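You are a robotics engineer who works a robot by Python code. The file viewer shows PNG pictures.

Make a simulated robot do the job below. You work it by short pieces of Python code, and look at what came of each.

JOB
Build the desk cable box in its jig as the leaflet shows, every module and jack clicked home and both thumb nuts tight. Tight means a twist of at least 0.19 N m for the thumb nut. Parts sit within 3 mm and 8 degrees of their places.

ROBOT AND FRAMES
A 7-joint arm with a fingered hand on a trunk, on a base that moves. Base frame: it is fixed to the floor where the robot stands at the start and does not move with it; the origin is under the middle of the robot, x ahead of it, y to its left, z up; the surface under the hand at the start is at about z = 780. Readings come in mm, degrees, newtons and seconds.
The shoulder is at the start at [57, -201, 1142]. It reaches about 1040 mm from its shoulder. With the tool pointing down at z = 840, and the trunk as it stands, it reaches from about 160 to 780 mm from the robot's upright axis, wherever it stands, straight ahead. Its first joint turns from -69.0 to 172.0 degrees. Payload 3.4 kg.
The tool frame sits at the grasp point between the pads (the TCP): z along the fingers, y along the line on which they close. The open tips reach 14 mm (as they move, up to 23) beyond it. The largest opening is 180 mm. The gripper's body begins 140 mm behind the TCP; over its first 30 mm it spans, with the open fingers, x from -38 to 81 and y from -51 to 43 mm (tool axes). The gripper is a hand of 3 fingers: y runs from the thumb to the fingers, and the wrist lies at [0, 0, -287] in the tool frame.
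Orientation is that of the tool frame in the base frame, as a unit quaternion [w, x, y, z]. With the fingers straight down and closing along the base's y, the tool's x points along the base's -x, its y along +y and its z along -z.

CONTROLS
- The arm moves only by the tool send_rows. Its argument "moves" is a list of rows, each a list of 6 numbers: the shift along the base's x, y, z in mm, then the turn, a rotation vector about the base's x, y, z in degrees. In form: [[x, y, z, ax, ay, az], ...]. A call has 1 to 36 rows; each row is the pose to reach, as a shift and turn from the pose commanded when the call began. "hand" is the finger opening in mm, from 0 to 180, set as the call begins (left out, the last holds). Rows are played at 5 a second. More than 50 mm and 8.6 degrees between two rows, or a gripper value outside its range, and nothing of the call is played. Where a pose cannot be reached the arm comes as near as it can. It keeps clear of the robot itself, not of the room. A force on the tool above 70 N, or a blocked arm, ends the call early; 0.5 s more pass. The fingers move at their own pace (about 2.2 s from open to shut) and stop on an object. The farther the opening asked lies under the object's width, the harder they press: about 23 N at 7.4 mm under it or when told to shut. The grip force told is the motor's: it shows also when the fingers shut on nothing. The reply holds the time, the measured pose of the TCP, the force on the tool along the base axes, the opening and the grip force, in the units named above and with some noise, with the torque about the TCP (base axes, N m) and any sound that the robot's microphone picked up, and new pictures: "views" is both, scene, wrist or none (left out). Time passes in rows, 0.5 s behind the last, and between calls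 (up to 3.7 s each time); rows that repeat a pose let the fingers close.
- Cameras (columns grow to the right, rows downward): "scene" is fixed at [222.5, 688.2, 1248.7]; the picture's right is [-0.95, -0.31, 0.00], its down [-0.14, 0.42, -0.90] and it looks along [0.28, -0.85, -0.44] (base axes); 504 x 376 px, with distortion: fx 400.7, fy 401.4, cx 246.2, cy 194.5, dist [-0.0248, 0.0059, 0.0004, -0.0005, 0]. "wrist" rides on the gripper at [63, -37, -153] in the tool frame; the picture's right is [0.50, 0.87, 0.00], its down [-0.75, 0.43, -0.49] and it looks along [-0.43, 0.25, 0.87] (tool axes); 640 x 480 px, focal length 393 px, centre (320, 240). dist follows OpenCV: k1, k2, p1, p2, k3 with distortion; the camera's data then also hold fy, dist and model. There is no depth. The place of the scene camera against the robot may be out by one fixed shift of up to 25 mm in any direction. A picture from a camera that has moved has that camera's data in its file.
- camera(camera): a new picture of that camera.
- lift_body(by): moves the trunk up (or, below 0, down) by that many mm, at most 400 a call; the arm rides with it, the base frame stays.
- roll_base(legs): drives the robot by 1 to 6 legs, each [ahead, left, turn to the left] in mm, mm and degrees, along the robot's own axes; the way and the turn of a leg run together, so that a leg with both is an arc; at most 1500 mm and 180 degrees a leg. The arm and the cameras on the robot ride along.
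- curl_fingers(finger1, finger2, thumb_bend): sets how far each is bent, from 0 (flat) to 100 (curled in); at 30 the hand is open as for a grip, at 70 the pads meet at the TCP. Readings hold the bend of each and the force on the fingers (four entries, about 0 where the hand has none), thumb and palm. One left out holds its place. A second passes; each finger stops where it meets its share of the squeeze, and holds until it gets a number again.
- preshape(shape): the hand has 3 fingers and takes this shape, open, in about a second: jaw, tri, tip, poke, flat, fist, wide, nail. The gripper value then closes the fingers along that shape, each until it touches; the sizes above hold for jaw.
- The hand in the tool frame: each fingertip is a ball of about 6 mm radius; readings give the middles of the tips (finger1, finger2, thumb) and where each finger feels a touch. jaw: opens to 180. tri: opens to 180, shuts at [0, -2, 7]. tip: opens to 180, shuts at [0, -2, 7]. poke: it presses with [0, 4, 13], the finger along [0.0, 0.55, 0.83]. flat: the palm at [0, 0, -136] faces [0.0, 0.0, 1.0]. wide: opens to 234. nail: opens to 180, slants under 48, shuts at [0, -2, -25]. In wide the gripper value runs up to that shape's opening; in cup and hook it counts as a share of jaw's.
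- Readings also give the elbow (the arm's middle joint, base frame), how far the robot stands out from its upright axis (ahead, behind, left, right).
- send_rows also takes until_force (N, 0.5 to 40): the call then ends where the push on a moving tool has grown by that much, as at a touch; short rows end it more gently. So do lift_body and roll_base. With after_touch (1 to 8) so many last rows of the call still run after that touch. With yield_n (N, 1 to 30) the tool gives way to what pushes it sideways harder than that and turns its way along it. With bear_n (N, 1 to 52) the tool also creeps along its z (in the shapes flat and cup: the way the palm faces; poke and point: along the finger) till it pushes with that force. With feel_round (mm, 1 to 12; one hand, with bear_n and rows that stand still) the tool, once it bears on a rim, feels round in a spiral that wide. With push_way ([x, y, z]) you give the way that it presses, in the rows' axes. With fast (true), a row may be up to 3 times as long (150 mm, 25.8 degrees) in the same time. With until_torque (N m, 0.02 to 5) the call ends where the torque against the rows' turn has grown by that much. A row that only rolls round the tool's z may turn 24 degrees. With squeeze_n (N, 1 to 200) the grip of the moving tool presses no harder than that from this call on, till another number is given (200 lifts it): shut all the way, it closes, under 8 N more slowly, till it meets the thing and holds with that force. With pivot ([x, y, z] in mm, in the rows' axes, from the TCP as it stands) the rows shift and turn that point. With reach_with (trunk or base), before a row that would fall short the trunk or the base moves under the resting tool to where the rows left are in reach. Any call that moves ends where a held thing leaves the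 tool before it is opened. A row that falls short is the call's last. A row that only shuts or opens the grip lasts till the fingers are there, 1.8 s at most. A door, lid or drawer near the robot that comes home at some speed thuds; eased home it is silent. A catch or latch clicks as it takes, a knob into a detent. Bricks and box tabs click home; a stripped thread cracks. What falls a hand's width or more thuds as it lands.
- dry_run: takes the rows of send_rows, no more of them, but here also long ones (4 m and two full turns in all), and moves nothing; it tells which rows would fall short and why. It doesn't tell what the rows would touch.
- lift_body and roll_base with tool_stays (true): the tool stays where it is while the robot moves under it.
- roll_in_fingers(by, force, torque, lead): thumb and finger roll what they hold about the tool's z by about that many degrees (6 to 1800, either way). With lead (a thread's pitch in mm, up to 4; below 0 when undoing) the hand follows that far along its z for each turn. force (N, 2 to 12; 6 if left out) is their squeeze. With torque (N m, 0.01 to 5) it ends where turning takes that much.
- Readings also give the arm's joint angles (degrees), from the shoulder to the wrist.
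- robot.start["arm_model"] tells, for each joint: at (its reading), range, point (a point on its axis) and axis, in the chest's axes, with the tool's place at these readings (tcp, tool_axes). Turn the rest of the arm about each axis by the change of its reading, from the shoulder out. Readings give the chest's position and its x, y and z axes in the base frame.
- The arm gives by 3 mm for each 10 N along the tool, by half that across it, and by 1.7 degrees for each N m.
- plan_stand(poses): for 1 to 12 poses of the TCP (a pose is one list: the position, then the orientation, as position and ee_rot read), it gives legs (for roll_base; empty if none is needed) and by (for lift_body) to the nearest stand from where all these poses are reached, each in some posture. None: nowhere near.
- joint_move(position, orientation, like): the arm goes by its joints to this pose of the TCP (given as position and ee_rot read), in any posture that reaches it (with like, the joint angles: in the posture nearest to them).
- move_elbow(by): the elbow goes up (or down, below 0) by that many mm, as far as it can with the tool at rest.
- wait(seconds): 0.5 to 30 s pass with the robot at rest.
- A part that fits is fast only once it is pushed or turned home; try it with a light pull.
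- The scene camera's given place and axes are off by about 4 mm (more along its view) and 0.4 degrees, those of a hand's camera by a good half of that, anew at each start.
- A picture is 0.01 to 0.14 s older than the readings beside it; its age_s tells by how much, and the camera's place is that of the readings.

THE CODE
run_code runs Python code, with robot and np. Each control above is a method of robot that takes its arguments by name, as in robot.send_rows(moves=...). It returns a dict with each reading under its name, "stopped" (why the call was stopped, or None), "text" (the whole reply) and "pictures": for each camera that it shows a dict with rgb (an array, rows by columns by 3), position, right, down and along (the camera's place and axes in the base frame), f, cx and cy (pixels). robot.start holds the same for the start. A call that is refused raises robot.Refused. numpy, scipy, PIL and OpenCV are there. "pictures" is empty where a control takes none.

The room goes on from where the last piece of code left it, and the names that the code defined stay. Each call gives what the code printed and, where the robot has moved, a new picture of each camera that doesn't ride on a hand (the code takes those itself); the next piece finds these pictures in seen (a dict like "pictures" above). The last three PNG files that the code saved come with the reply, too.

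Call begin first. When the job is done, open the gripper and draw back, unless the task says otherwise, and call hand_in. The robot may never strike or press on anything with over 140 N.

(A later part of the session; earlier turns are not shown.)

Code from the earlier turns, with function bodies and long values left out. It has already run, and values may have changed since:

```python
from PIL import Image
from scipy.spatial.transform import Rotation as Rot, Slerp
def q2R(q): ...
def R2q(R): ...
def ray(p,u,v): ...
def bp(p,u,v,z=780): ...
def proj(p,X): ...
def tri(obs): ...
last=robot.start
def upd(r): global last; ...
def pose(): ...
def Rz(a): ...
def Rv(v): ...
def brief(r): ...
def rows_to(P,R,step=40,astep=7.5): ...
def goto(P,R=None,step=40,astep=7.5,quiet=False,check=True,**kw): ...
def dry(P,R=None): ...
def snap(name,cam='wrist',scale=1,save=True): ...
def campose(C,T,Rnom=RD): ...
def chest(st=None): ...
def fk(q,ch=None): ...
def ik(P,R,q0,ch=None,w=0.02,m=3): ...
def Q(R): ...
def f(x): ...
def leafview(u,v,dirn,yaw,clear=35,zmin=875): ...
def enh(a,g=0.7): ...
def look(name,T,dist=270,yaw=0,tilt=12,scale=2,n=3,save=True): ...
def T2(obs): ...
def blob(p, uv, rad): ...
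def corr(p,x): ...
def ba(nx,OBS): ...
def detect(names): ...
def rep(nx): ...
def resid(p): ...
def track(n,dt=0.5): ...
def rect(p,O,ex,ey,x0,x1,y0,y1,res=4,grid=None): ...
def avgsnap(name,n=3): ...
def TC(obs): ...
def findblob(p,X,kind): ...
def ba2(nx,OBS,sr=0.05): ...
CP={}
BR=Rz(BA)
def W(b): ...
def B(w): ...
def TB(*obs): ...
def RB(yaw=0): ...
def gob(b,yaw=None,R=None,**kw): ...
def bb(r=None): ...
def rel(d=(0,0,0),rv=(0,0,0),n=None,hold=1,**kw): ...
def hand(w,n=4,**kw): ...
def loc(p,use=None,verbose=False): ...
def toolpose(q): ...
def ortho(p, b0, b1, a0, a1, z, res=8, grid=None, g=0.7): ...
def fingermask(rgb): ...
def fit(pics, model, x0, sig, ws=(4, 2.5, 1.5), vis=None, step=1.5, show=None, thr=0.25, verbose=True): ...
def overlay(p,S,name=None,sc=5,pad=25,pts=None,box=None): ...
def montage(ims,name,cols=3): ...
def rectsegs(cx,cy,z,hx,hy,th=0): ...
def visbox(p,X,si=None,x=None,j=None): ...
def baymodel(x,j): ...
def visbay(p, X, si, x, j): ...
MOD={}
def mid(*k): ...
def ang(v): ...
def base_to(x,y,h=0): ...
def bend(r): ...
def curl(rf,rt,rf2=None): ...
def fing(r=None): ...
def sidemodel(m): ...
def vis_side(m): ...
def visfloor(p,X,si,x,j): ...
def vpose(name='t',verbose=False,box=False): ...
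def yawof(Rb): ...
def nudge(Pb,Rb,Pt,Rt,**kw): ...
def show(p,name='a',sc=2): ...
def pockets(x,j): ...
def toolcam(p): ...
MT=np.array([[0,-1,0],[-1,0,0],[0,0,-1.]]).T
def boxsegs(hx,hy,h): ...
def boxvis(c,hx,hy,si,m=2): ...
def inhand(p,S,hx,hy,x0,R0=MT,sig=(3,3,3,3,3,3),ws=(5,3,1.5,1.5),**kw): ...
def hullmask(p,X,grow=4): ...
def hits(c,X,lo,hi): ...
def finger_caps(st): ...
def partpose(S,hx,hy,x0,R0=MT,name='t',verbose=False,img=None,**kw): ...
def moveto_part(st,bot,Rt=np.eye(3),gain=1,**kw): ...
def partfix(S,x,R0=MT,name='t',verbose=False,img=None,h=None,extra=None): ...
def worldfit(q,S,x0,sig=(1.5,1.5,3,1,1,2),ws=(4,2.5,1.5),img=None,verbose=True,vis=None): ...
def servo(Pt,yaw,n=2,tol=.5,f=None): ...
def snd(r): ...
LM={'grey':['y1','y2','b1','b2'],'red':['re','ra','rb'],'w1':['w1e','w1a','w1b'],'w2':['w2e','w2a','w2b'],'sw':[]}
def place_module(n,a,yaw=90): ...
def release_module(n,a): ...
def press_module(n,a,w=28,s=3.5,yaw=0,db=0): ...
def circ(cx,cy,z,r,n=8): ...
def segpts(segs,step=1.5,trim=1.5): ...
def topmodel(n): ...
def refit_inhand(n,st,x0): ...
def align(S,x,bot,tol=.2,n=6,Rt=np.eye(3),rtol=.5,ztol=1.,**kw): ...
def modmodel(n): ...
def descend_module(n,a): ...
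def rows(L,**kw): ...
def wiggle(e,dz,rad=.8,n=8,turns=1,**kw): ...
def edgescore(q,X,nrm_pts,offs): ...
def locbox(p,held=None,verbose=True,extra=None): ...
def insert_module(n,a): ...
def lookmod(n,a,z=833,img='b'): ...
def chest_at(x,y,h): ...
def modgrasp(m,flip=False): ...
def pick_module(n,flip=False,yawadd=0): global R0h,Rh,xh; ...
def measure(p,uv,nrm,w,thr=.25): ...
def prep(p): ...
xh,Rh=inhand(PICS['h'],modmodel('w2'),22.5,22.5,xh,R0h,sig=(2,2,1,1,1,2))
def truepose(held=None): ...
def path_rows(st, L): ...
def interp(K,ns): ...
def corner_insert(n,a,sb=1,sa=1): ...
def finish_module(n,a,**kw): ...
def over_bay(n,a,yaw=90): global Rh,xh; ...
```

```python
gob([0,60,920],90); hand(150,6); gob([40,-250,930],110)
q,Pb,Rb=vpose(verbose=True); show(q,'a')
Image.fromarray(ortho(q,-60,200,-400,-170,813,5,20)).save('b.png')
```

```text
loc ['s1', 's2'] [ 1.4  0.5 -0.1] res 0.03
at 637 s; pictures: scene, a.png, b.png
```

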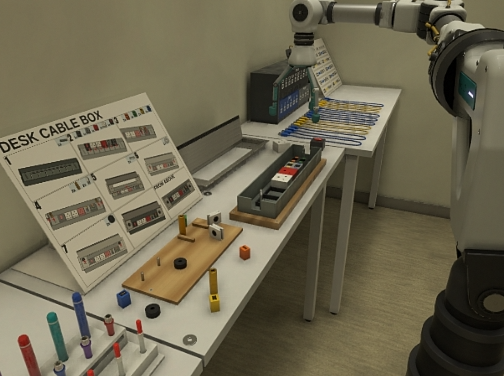

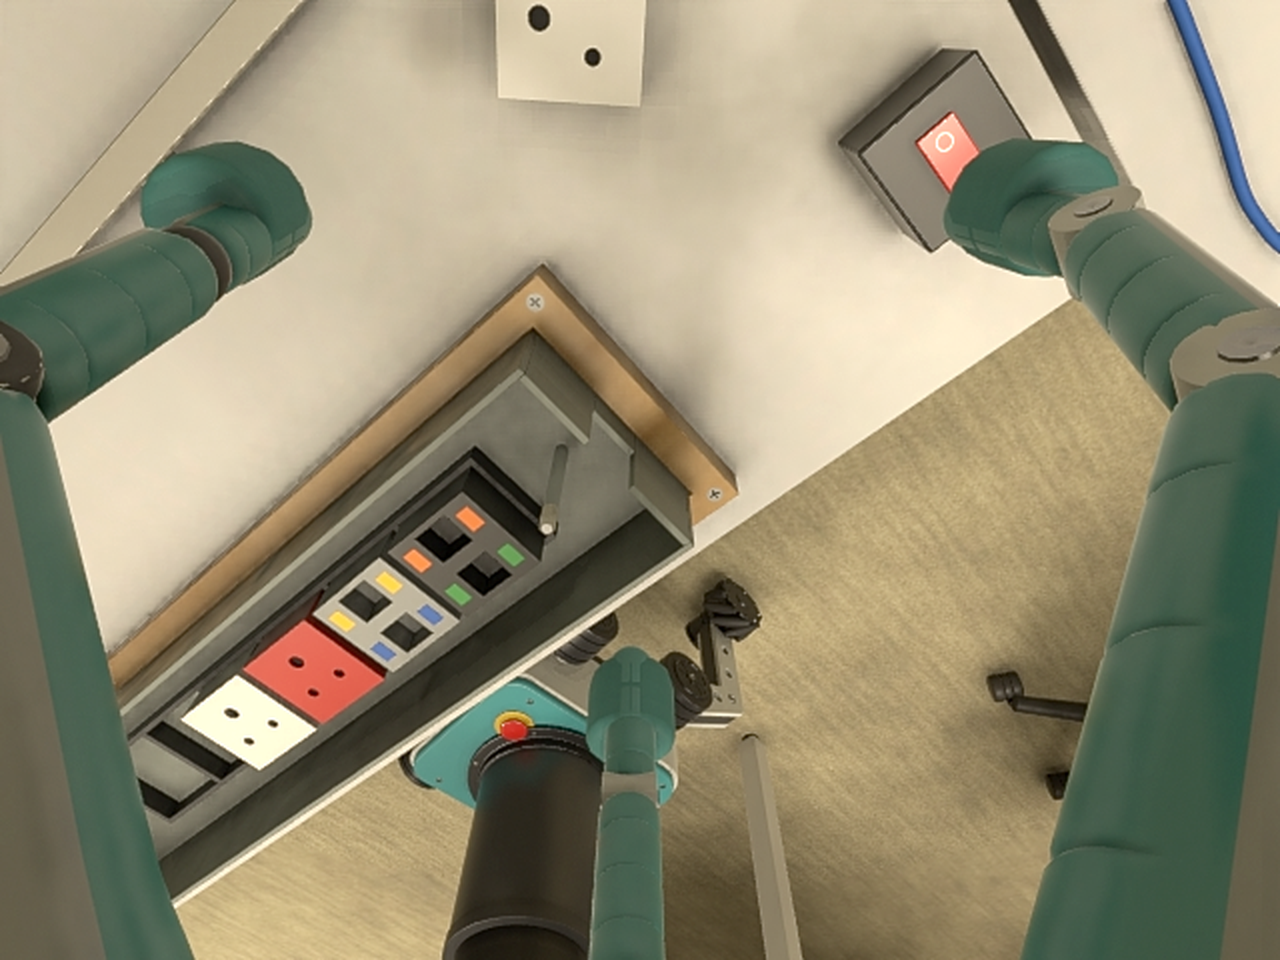

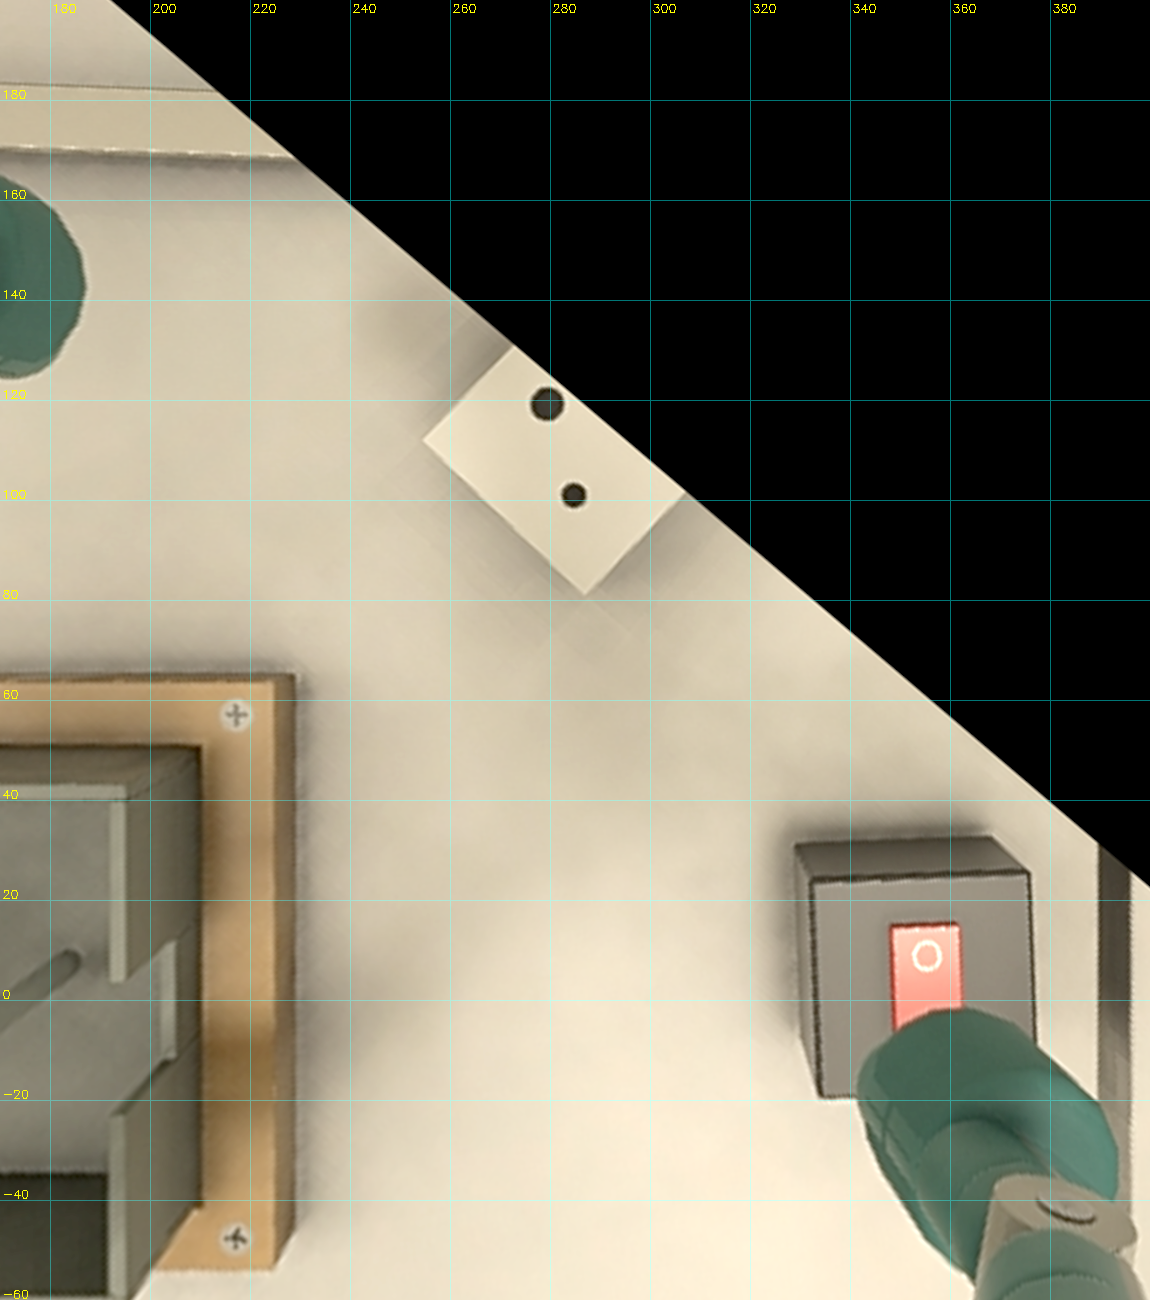

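```python
x=worldfit(q,topmodel('w1'),[113,-286,813,0,0,46.5],sig=(3,3,.05,.02,.02,3),ws=(6,4,2,1.5)); MOD['w1']=x[[0,1,5]]
def npts(): return sum(len(d[0]) for d in fit.data)
def pick_module(n,flip=False,yawadd=0,nmin=110,ztop=813):
    global xh,Rh,R0h
    m=MOD[n]; Pg,yw=modgrasp(m,flip); yw+=yawadd
    gob([Pg[0],Pg[1],900],yw); curl(26,51); gob([Pg[0],Pg[1],838],yw,step=20)
    q,Pb,Rb=vpose(verbose=True)
    x=worldfit(q,topmodel(n),[m[0],m[1],ztop,0,0,m[2]],sig=(2,2,.05,.02,.02,2),img='c')
    if npts()<nmin: print('part not where expected'); return False
    Pg,_=modgrasp(np.r_[x[:2],m[2]],flip)
    r=nudge(Pb,Rb,Pg,BR.T@RB(yw),until_force=3,squeeze_n=22); bb()
    if r['stopped']: fing(); return False
    for i in range(2):
        q,Pb,Rb=vpose(); x=worldfit(q,topmodel(n),x,sig=(2,2,.05,.02,.02,2),verbose=False); Pg,_=modgrasp(np.r_[x[:2],m[2]],flip); print(Pb-Pg)
        if npts()<nmin*.7: print('part moved'); return False
        if abs(Pb-Pg).max()<1: break
        nudge(Pb,Rb,Pg,BR.T@RB(yw),until_force=3)
    r=curl(16.5,40); fing()
    if r['grasp_force']<3: return False
    q,Pb,Rb=vpose()
    R0h=MT@Rz(180) if flip else MT
    Rm=Rb.T@Rz(m[2]); xh=np.r_[Rb.T@(np.r_[x[:2],ztop]-Pb),Rot.from_matrix(Rm@R0h.T).as_rotvec(degrees=True)]; print('expected',np.round(xh,2).tolist())
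    r=rel([0,0,15],n=3); r=rel([0,0,75],n=4); bb(); fing()
    return True
hand(60,6)
if pick_module('w1'): over_bay('w1',73.5)
```

```text
fit [112.57, -286.3, 813.01, 0.0, -0.0, 46.18] n 117 med 0.12 sd [0.03, 0.03, 0.05, 0.02, 0.02, 0.11]
loc ['s1', 's2'] [ 0.3 -0.7 -0.8] res 0.09
fit [112.51, -286.3, 813.04, 0.0, 0.0, 46.24] n 184 med 0.10 sd [0.02, 0.02, 0.05, 0.02, 0.02, 0.07]
B [  99.6 -299.9  814.9] yaw 136.5 lean [-0.5 -0.1] F [-0.1 -0.4  0.9] T [0.01, -0.01, 0.0] w 53.5 g 0.0 ff [0.0, 0.1, 0.1, 0.1, 0.0, 0.0] | stop: None []
[-0.4 -0.3  0.3]
  tips [[15.1, 8.9, 7.5], [-15.7, 9.3, 7.1], [0.5, -44.0, 7.1]] touch [[15.4, 5.3, 8.1], [-15.2, 5.2, 6.6], [-0.3, -39.6, 7.0]] ff [4.3, 4.1, 0.1, 0.0, 8.5, 0.1] g 8.1
expected [0.1, -18.43, 1.72, 0.4, 0.2, 0.27]
B [  98.7 -301.1  905.9] yaw 136.5 lean [-0.4 -0.2] F [-0.6  0.4 -0.7] T [0.03, -0.03, -0.01] w 40.1 g 7.7 ff [4.3, 4.2, 0.0, 0.0, 8.6, 0.1] | stop: None []
  tips [[15.1, 8.9, 7.5], [-15.7, 9.3, 7.1], [0.5, -44.0, 7.1]] touch [[14.9, 5.2, 8.2], [-15.2, 4.9, 6.7], [0.3, -40.3, 6.8]] ff [4.3, 4.2, 0.0, 0.0, 8.6, 0.1] g 7.7
fit [0.38, -17.53, 0.87, -0.13, -2.09, 0.23] n 242 med 0.09 sd [0.03, 0.02, 0.08, 0.1, 0.05, 0.06]
at 656 s; pictures: scene, c.png, b.png
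```

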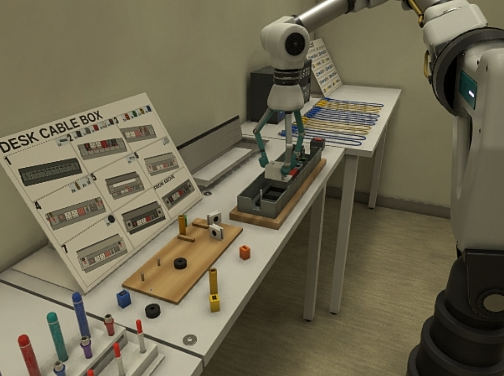

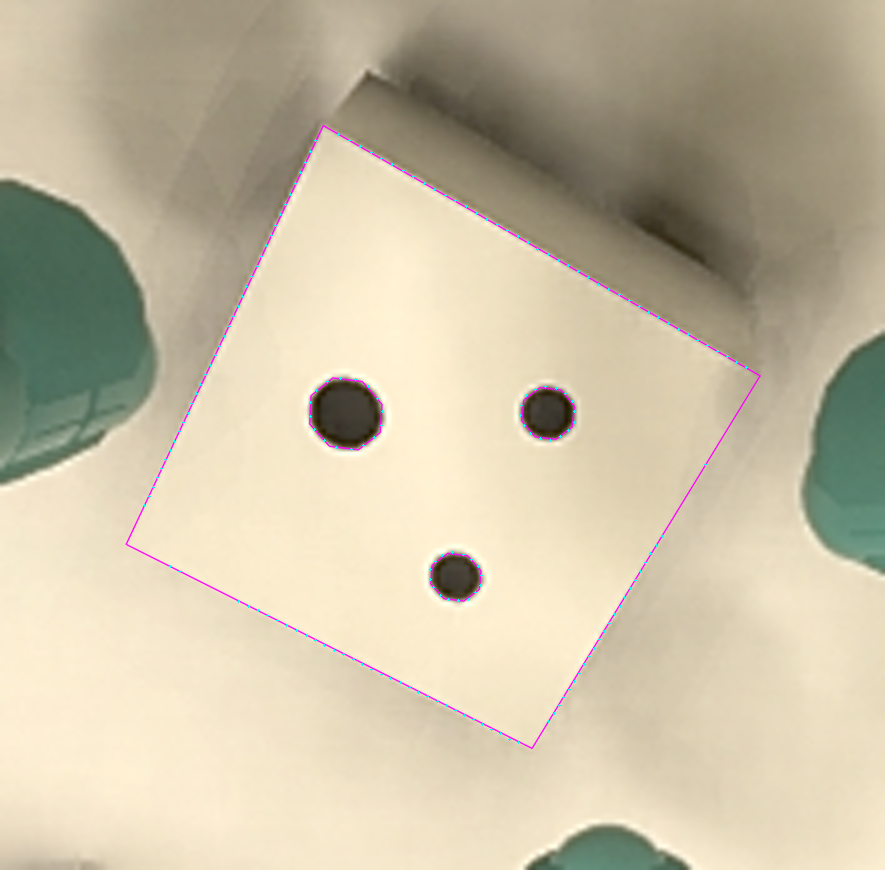

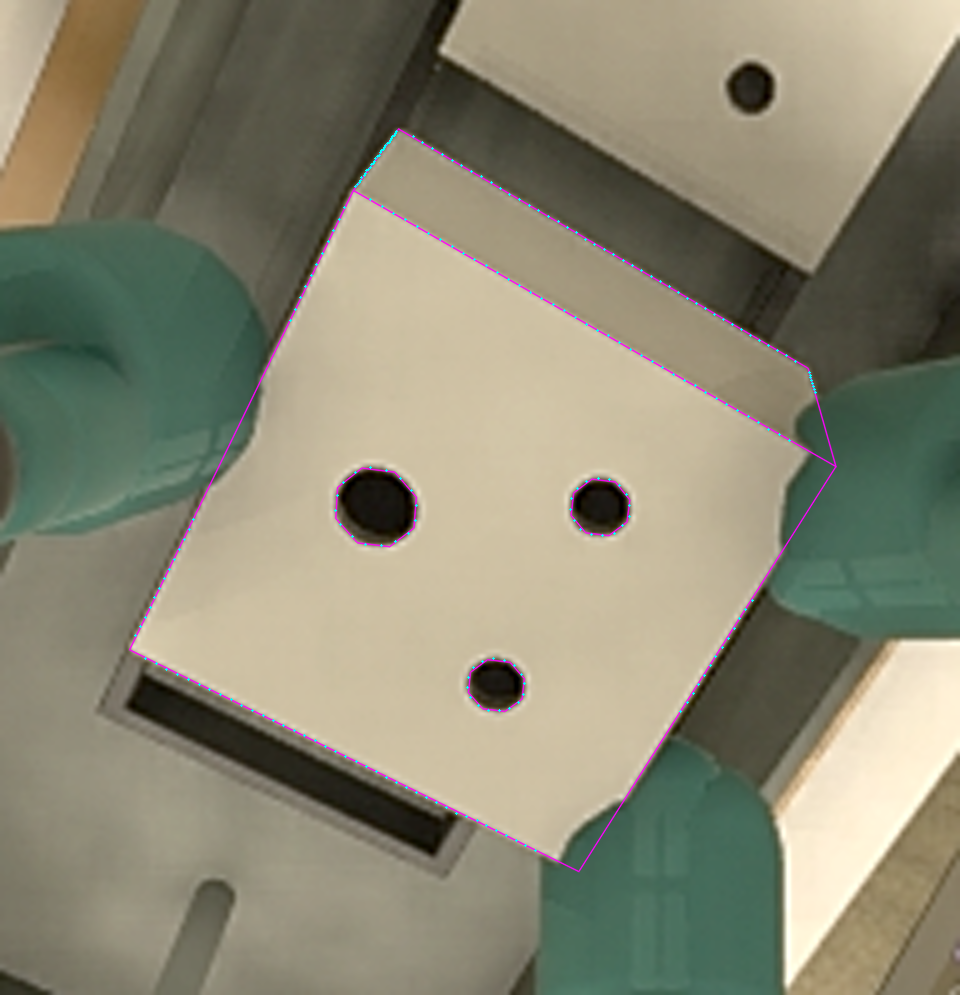

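```python
x=corner_insert('w1',73.5)
if x is not None and x[2]<833 and abs(x[0])<1.5 and abs(x[1]-73.5)<1.5: print(finish_module('w1',73.5,s=0))
```

```text
top [-0.27, 72.42, 878.18] bot [-0.2, 73.53, 846.2] rot [1.98, -0.13, -0.26] | tcp [-17.8  72.8 879. ] read [-18.3  72.8 878.4]
top [1.57, 75.23, 859.81] bot [-0.09, 73.61, 827.89] rot [-2.91, 2.97, -0.3] | tcp [-15.9  75.7 861.5] read [-16.8  75.4 861.5]
top [1.46, 73.41, 848.01] bot [-0.4, 71.43, 816.12] rot [-3.55, 3.34, 0.21] | tcp [-16.   73.8 849.8] read [-17.4  73.7 850. ]
top [1.51, 73.43, 848.05] bot [-0.36, 71.45, 816.16] rot [-3.55, 3.35, 0.2] | tcp [-15.9  73.8 849.9] read [-17.3  73.7 850. ]
top [0.84, 75.43, 837.95] bot [-0.83, 73.88, 806.03] rot [-2.76, 3.0, 0.24] | tcp [-16.6  75.8 839.7] read [-16.6  75.5 839.6]
top [1.04, 74.11, 838.56] bot [-0.64, 72.57, 806.64] rot [-2.75, 3.01, 0.22] | tcp [-16.4  74.4 840.3] read [-17.3  74.4 839.3]
B [-16.6  74.9 832.9] yaw 89.9 lean [ 0.1 -2.1] F [-1.1 -0.4  2.7] T [-0.05, 0.0, 0.03] w 39.8 g 8.5 ff [4.7, 4.4, 0.0, 0.1, 8.6, 0.0] | stop: None []
  tips [[14.3, 9.3, 6.6], [-13.4, 9.1, 5.9], [0.5, -44.0, 7.1]] touch [[14.1, 5.2, 7.2], [-14.2, 4.9, 5.9], [0.9, -39.8, 7.3]] ff [4.7, 4.4, 0.0, 0.1, 8.6, 0.0] g 8.5
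fit [0.42, 73.27, 832.57, -1.13, 0.25, 0.03] n 157 med 0.07 sd [0.02, 0.05, 0.16, 0.18, 0.27, 0.08]
bot [  0.3  72.6 800.6] tcp [-17.1  74.2 832. ]
B [-18.   74.2 830.6] yaw 89.9 lean [ 0.3 -2.1] F [ 0.9 -0.1  4.7] T [0.02, -0.06, -0.02] w 39.7 g 8.9 ff [4.6, 4.2, 0.0, 0.0, 8.9, 0.0] | stop: None []
  tips [[14.3, 9.3, 6.6], [-13.4, 9.1, 5.9], [0.5, -44.0, 7.1]] touch [[13.6, 5.2, 6.8], [-13.9, 5.2, 5.8], [0.2, -39.7, 7.2]] ff [4.6, 4.2, 0.0, 0.0, 8.9, 0.0] g 8.9
fit [0.28, 72.89, 831.2, -0.18, 0.49, 0.12] n 159 med 0.08 sd [0.02, 0.05, 0.16, 0.19, 0.27, 0.08]
bot [  0.   72.8 799.2] tcp [-17.4  73.8 830.2]
B [-17.7  74.5 828.4] yaw 89.8 lean [ 0.2 -2.2] F [-0.1  0.5 -0.2] T [0.03, -0.03, -0.02] w 49.5 g 0.1 ff [0.0, 0.1, 0.0, 0.1, 0.0, 0.0] | stop: None []
  tips [[19.2, 12.4, 7.4], [-18.7, 11.8, 7.3], [0.2, -50.4, 7.1]] touch None ff [0.0, 0.1, 0.0, 0.1, 0.0, 0.0] g 0.1
fit [0.34, 72.83, 831.37, -0.26, 0.39, 0.08] n 212 med 0.07 sd [0.02, 0.04, 0.14, 0.18, 0.28, 0.07]
servo [ -0.   73.3 849. ]
B [ -0.7  72.8 844.4] yaw -0.0 lean [ 0.1 -0.1] F [-0.6 -0.1  2.3] T [0.03, 0.03, -0.01] w 28.5 g 0.0 ff [1.5, 0.0, 0.0, 0.1, 0.0, 0.0] | stop: None []
  tips [[17.9, 9.4, 6.4], [-17.1, 10.2, 7.3], [0.1, -19.8, 7.1]] touch [[17.2, 8.8, 13.5], None, None] ff [1.5, 0.0, 0.0, 0.1, 0.0, 0.0] g 0.0
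  z 842.6 [-0.7  0.5  5. ] []
  z 841.4 [-0.2  0.1  6. ] []
  z 839.8 [0.1 0.9 5.9] []
  z 840.1 [0.6 0.2 8.8] []
  z 839.0 [-0.2 -2.5 10.6] []
  z 839.1 [0.2 1.  3.8] ['stopped in row 2: the held thing left the tool; the commanded pose is now the measured one']
  z 838.8 [0.2 1.3 6.9] []
  z 838.4 [-1.2  0.6 11.8] []
  z 838.2 [-2.   0.1 11.4] []
  z 836.4 [-1.6  0.9 10.9] ['heard: snap']
  z 836.0 [-0.5  2.3 14.8] []
fit [-0.18, 73.97, 823.47, -1.01, -0.42, -0.12] n 141 med 0.08 sd [0.13, 0.06, 0.48, 0.42, 0.46, 0.1]
True
at 700 s; pictures: scene, b.png, a.png
```

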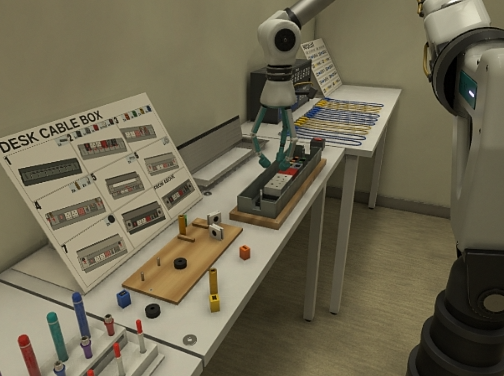

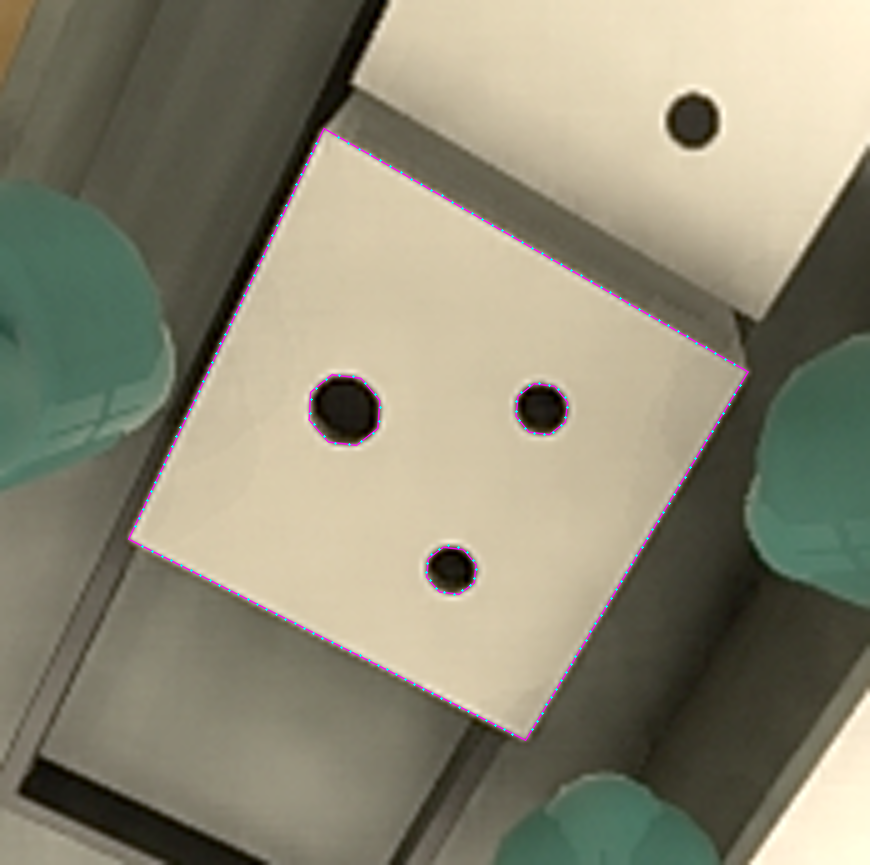

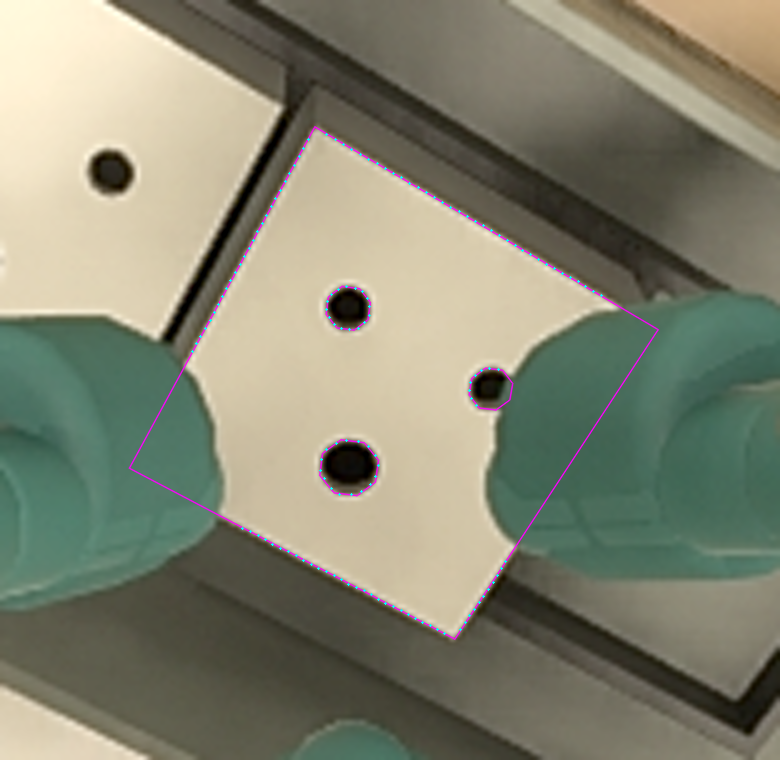

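```python
gob([0,50,915],0); hand(110,6); gob([10,-340,915],0)
q1,_,_=vpose('s1_',verbose=True)
Pg,yw=modgrasp(MOD['sw']); print(Pg,yw,last['joint angles'])
d=dry(W([Pg[0],Pg[1],870]),RB(yw)); d2=dry(W(Pg),RB(yw))
if 'every' in d['text']:
    gob([Pg[0],Pg[1],870],yw); q2,_,_=vpose('s2_',verbose=True); print(last['joint angles'])
    m=MOD['sw']; S=W(boxsegs(22.5,22.5,32)@Rz(m[2]).T+[m[0],m[1],813])
    montage([overlay(q1,S[:1],sc=7,box=np.r_[proj(q1,S.reshape(-1,3)).min(0)-15,proj(q1,S.reshape(-1,3)).max(0)+15].astype(int)),overlay(q2,S,sc=6,pad=15)],'a')
```

```text
loc ['s2'] [ 0.6 -0.2  0.1] res 0.01
[  20.9 -355.1  814.5] -87.68249515885438 [16.0, 110.9, -32.1, 69.8, -62.8, 77.4, 66.2]
every row is in reach
fingertips at the last pose, as now bent (base frame): [[438.0, -596.0, 863.0], [429.0, -702.0, 864.0], [342.0, -641.0, 862.0]]
every row is in reach
fingertips at the last pose, as now bent (base frame): [[438.0, -596.0, 808.0], [429.0, -702.0, 808.0], [342.0, -641.0, 807.0]]
[1.0, 111.1, -30.1, 64.8, -53.7, 69.5, 147.6]
at 711 s; pictures: scene, a.png
```

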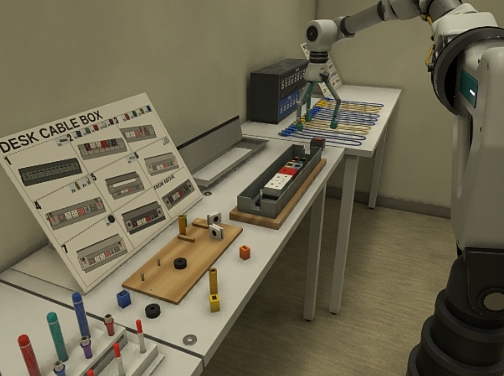

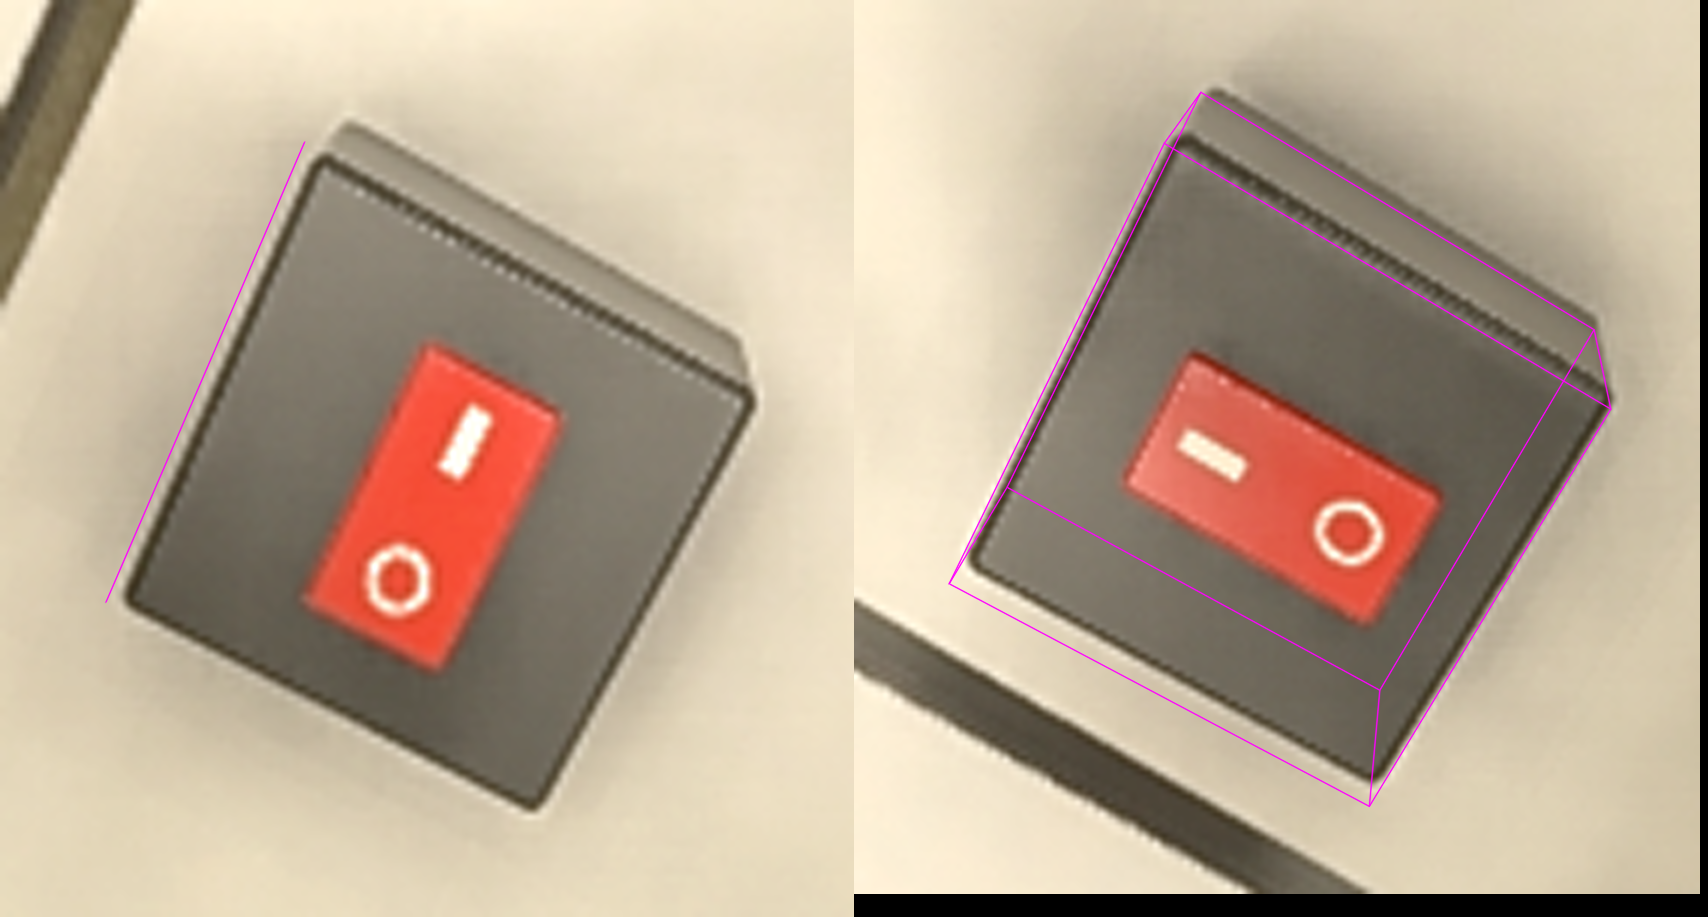

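```python
pics=[CP[n] for n in CP if n[0] in 'BCD']+[q1]
xs=fit(pics,lambda x,j:W(rectsegs(x[0],x[1],x[3],x[4],x[5],x[2])),[2.9,-355,-177.7,815,12,6.5],[2,2,3,2,2,2],ws=(4,2,1.5),step=1)
ROCK=rectsegs(0,0,xs[3]-813,xs[4],xs[5])
_tm2=topmodel
def topmodel(n): return np.concatenate([rectsegs(0,0,-1,22.5,22.5),ROCK]) if n=='sw' else _tm2(n)
_mm2=modmodel
def modmodel(n): return np.concatenate([boxsegs(22.5,22.5,30)-[0,0,1],ROCK,np.array([[[0,0,-32.],[0,0.01,-32]]])[:0]]) if n=='sw' else _mm2(n)
x=worldfit(pics[-1:]+pics[:-1],topmodel('sw'),np.r_[xs[:2],813,0,0,xs[2]],sig=(1,1,1,.02,.02,2),ws=(2,1.5),img='a')
MOD['sw']=x[[0,1,5]]; LM['sw']=[]
if pick_module('sw'):
    gob([10,-330,920],0); gob([0,-100,920],90); over_bay('sw',122.5)
```

```text
fit [2.86, -354.91, -177.79, 816.13, 12.8, 6.84] n 518 med 0.18 sd [0.03, 0.02, 0.14, 0.04, 0.03, 0.02]
fit [2.89, -355.02, 812.96, 0.0, 0.0, -177.85] n 1797 med 0.19 sd [0.01, 0.01, 0.02, 0.02, 0.02, 0.04]
fit [3.74, -354.93, 812.87, -0.0, 0.01, -177.75] n 230 med 0.16 sd [0.02, 0.02, 0.05, 0.02, 0.02, 0.07]
B [  19.6 -353.9  815.5] yaw -87.9 lean [ 0.1 -0.2] F [ 0.3 -0.4  0.1] T [0.04, 0.0, -0.02] w 53.5 g 0.0 ff [0.1, 0.0, 0.0, 0.1, 0.0, 0.0] | stop: None []
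[-0.4  0.1  1.3]
[ 1.  -0.1  0.3]
  tips [[15.5, 10.9, 7.7], [-15.5, 10.2, 7.9], [-0.1, -43.8, 6.9]] touch [[14.8, 5.6, 7.7], [-14.6, 5.3, 8.0], [0.1, -40.0, 7.1]] ff [3.7, 3.9, 0.1, 0.1, 7.6, 0.0] g 7.7
expected [-0.94, -18.72, 0.35, -0.34, -0.37, -0.15]
B [  23.  -354.6  903.9] yaw -87.9 lean [-0.2  0.3] F [ 0.1 -0.2  0.7] T [0.05, 0.01, -0.04] w 40.2 g 8.5 ff [4.1, 4.2, 0.0, 0.0, 8.4, 0.0] | stop: None []
  tips [[15.1, 10.3, 7.1], [-15.7, 9.4, 6.9], [-0.1, -43.8, 6.9]] touch [[14.2, 5.4, 6.8], [-15.6, 5.0, 6.8], [0.0, -40.3, 7.0]] ff [4.1, 4.2, 0.0, 0.0, 8.4, 0.0] g 8.5
fit [0.05, -17.35, 0.65, 0.1, -0.11, 0.11] n 232 med 0.17 sd [0.04, 0.03, 0.11, 0.15, 0.08, 0.08]
at 733 s; pictures: scene, a.png, c.png, b.png
```

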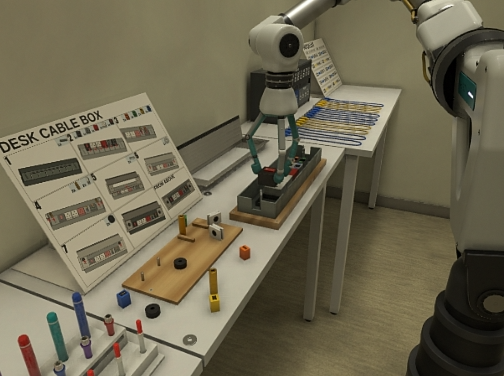

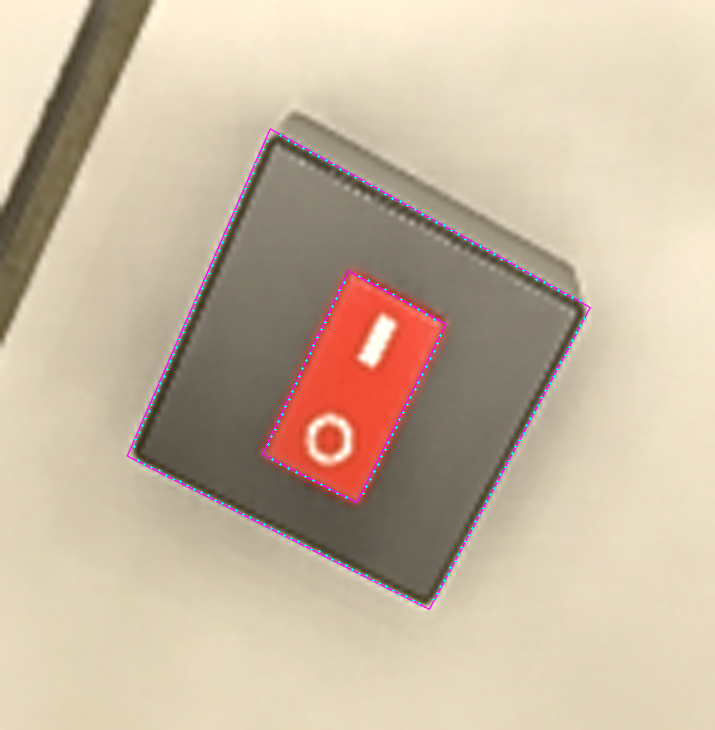

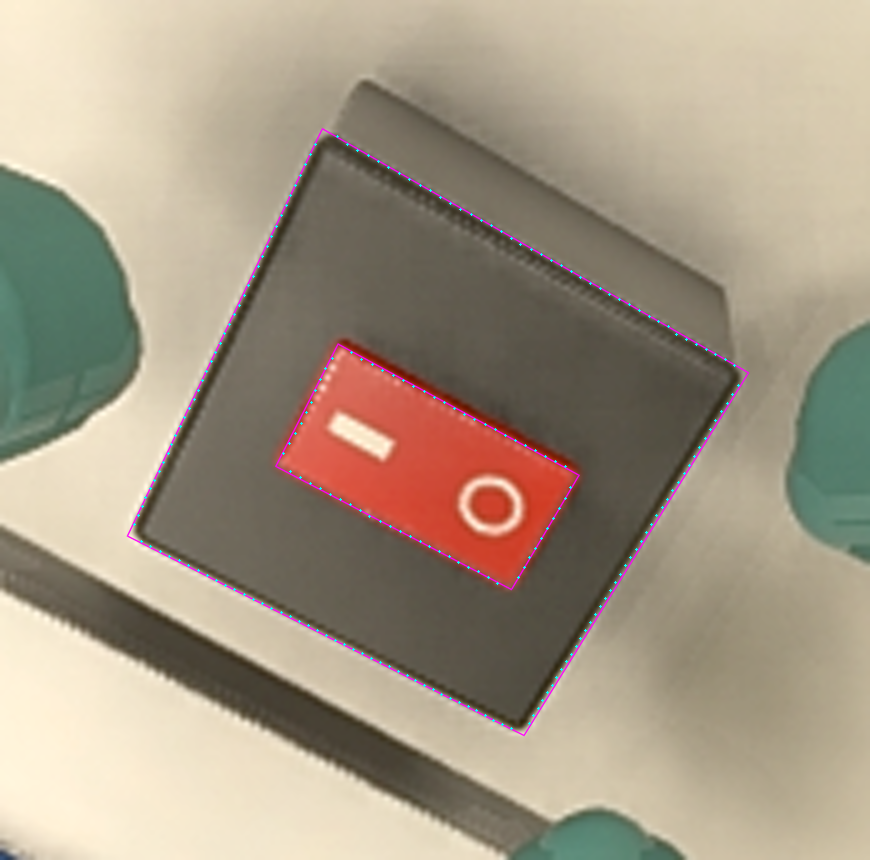

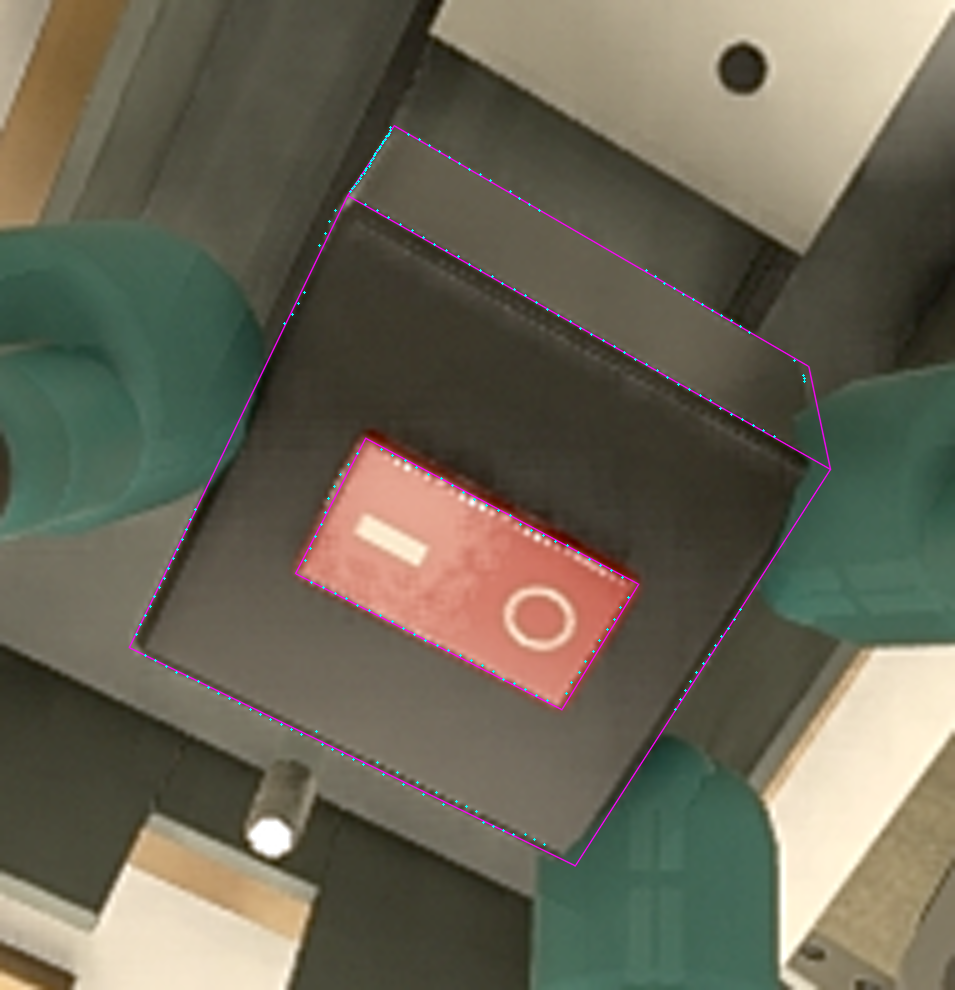

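```python
_partfix=partfix
HP=32
def partfix(S,x,R0=MT,**kw):
    kw.setdefault('h',HP); return _partfix(S,x,R0,**kw)
x=corner_insert('sw',122.5)
if x is not None and x[2]<833 and abs(x[0])<1.5 and abs(x[1]-122.5)<1.5: print(finish_module('sw',122.5,s=3.5))
```

```text
top [-1.6, 122.8, 879.74] bot [-1.45, 122.95, 847.74] rot [0.27, -0.28, -0.11] | tcp [-19.  122.9 880.3] read [-18.7 123.9 880.2]
top [0.36, 124.4, 860.17] bot [-1.37, 122.6, 828.27] rot [-3.24, 3.1, -0.0] | tcp [-16.9 124.5 861.8] read [-16.8 125.1 860.9]
top [1.1, 122.74, 847.81] bot [-0.65, 120.97, 815.9] rot [-3.18, 3.13, -0.08] | tcp [-16.2 122.8 849.4] read [-16.7 123.  849.2]
top [1.14, 122.76, 847.84] bot [-0.61, 120.99, 815.94] rot [-3.17, 3.14, -0.08] | tcp [-16.1 122.9 849.5] read [-16.6 123.  849.2]
top [1.11, 123.85, 838.73] bot [-0.64, 122.05, 806.83] rot [-3.23, 3.14, -0.09] | tcp [-16.2 124.  840.4] read [-17.6 123.9 840.5]
B [-17.8 125.8 830.6] yaw 90.0 lean [-0.1  0.2] F [ 2.6 -1.2  2. ] T [0.01, -0.09, -0.01] w 42.2 g 3.5 ff [0.9, 1.2, 0.0, 0.1, 5.1, 0.0] | stop: None []
  tips [[18.2, 10.0, 9.0], [-17.4, 10.5, 7.7], [0.3, -43.8, 7.7]] touch [[17.9, 5.3, 9.3], [-17.3, 5.5, 7.7], [0.2, -39.8, 8.3]] ff [0.9, 1.2, 0.0, 0.1, 5.1, 0.0] g 3.5
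fit [-1.12, 126.36, 824.94, -2.8, -2.53, -0.85] n 168 med 0.22 sd [0.03, 0.09, 0.21, 0.17, 0.26, 0.12]
bot [  0.3 124.8 793. ] tcp [-17.3 124.1 830.7]
at 744 s; pictures: scene, b.png
```

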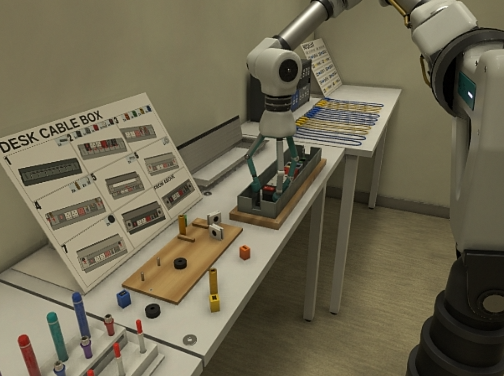

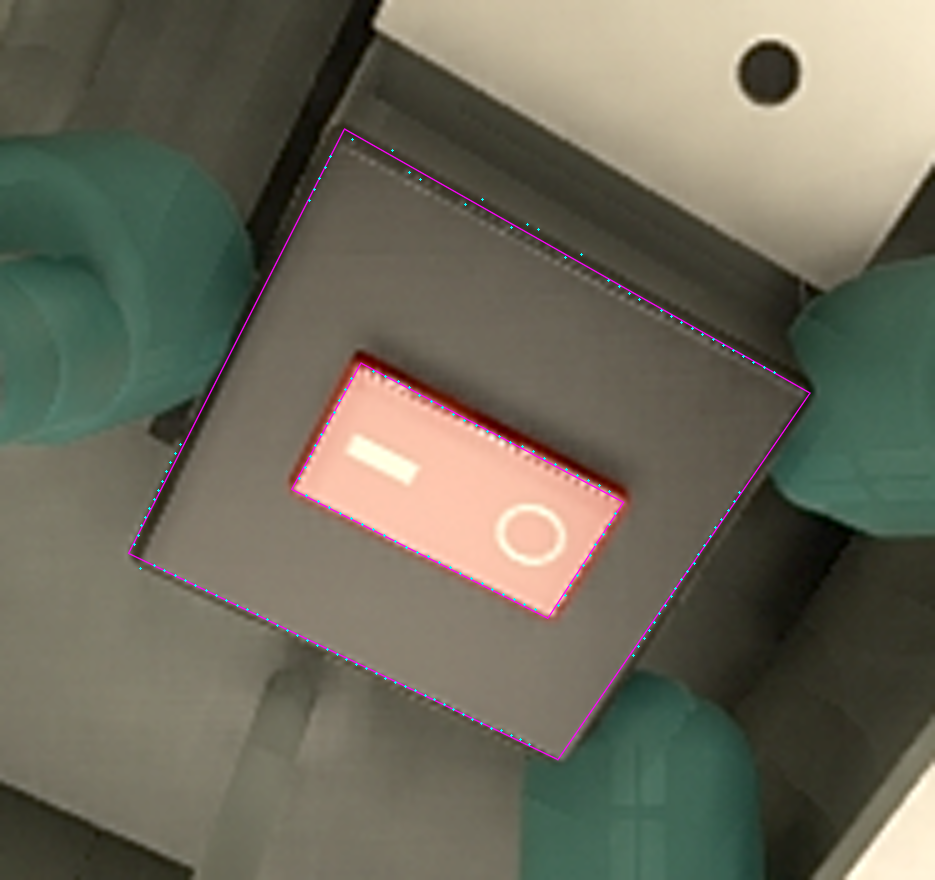

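```python
r=rel([0,-1.2,0],n=2); bb(); fing()
r=curl(23,48); bb(); fing()
r=rel([0,0,32],n=4)
p=avgsnap('t'); q1=locbox(p)
gob([0,126,885],45); hand(50,6); gob([0,126,885],0)
p=avgsnap('t'); q2=locbox(p)
x=worldfit([q2,q1],topmodel('sw'),[0,123,831,0,0,0],sig=(1.5,1.5,3,2,2,2),ws=(6,4,2.5,1.5)); print('bot',x[:3]-Rv(x[3:6])[:,2]*32)
S=W(modmodel('sw')@Rv(x[3:6]).T+x[:3]); montage([overlay(q1,S),overlay(q2,S)],'a')
```

```text
B [-18.8 123.2 830.3] yaw 90.2 lean [-0.1  0.2] F [3.1 0.7 3. ] T [0.04, -0.06, 0.07] w 42.2 g 5.5 ff [2.1, 2.3, 0.0, 0.0, 7.0, 0.1] | stop: None []
  tips [[18.4, 10.7, 6.8], [-18.8, 10.6, 7.2], [0.9, -42.9, 6.9]] touch [[19.6, 5.8, 6.5], [-18.0, 5.7, 7.3], [0.0, -39.0, 6.4]] ff [2.1, 2.3, 0.0, 0.0, 7.0, 0.1] g 5.5
B [-18.  123.2 830.5] yaw 90.0 lean [-0.1  0.2] F [-0.2 -0.2  0. ] T [-0.03, -0.02, 0.01] w 49.2 g 0.1 ff [0.0, 0.0, 0.0, 0.0, 0.1, 0.0] | stop: None []
  tips [[20.9, 12.4, 6.9], [-21.4, 12.1, 7.5], [0.1, -48.3, 7.0]] touch None ff [0.0, 0.0, 0.0, 0.0, 0.1, 0.0] g 0.1
locbox inliers 199 279 shift [ 1.3 -0.6  0.3]
locbox inliers 292 403 shift [ 0.1 -0.8 -0.3]
fit [-1.42, 122.52, 829.67, -1.63, -3.12, -0.06] n 433 med 0.18 sd [0.02, 0.02, 0.07, 0.16, 0.2, 0.07]
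bot [  0.3 121.6 797.7]
at 755 s; pictures: scene, a.png
```

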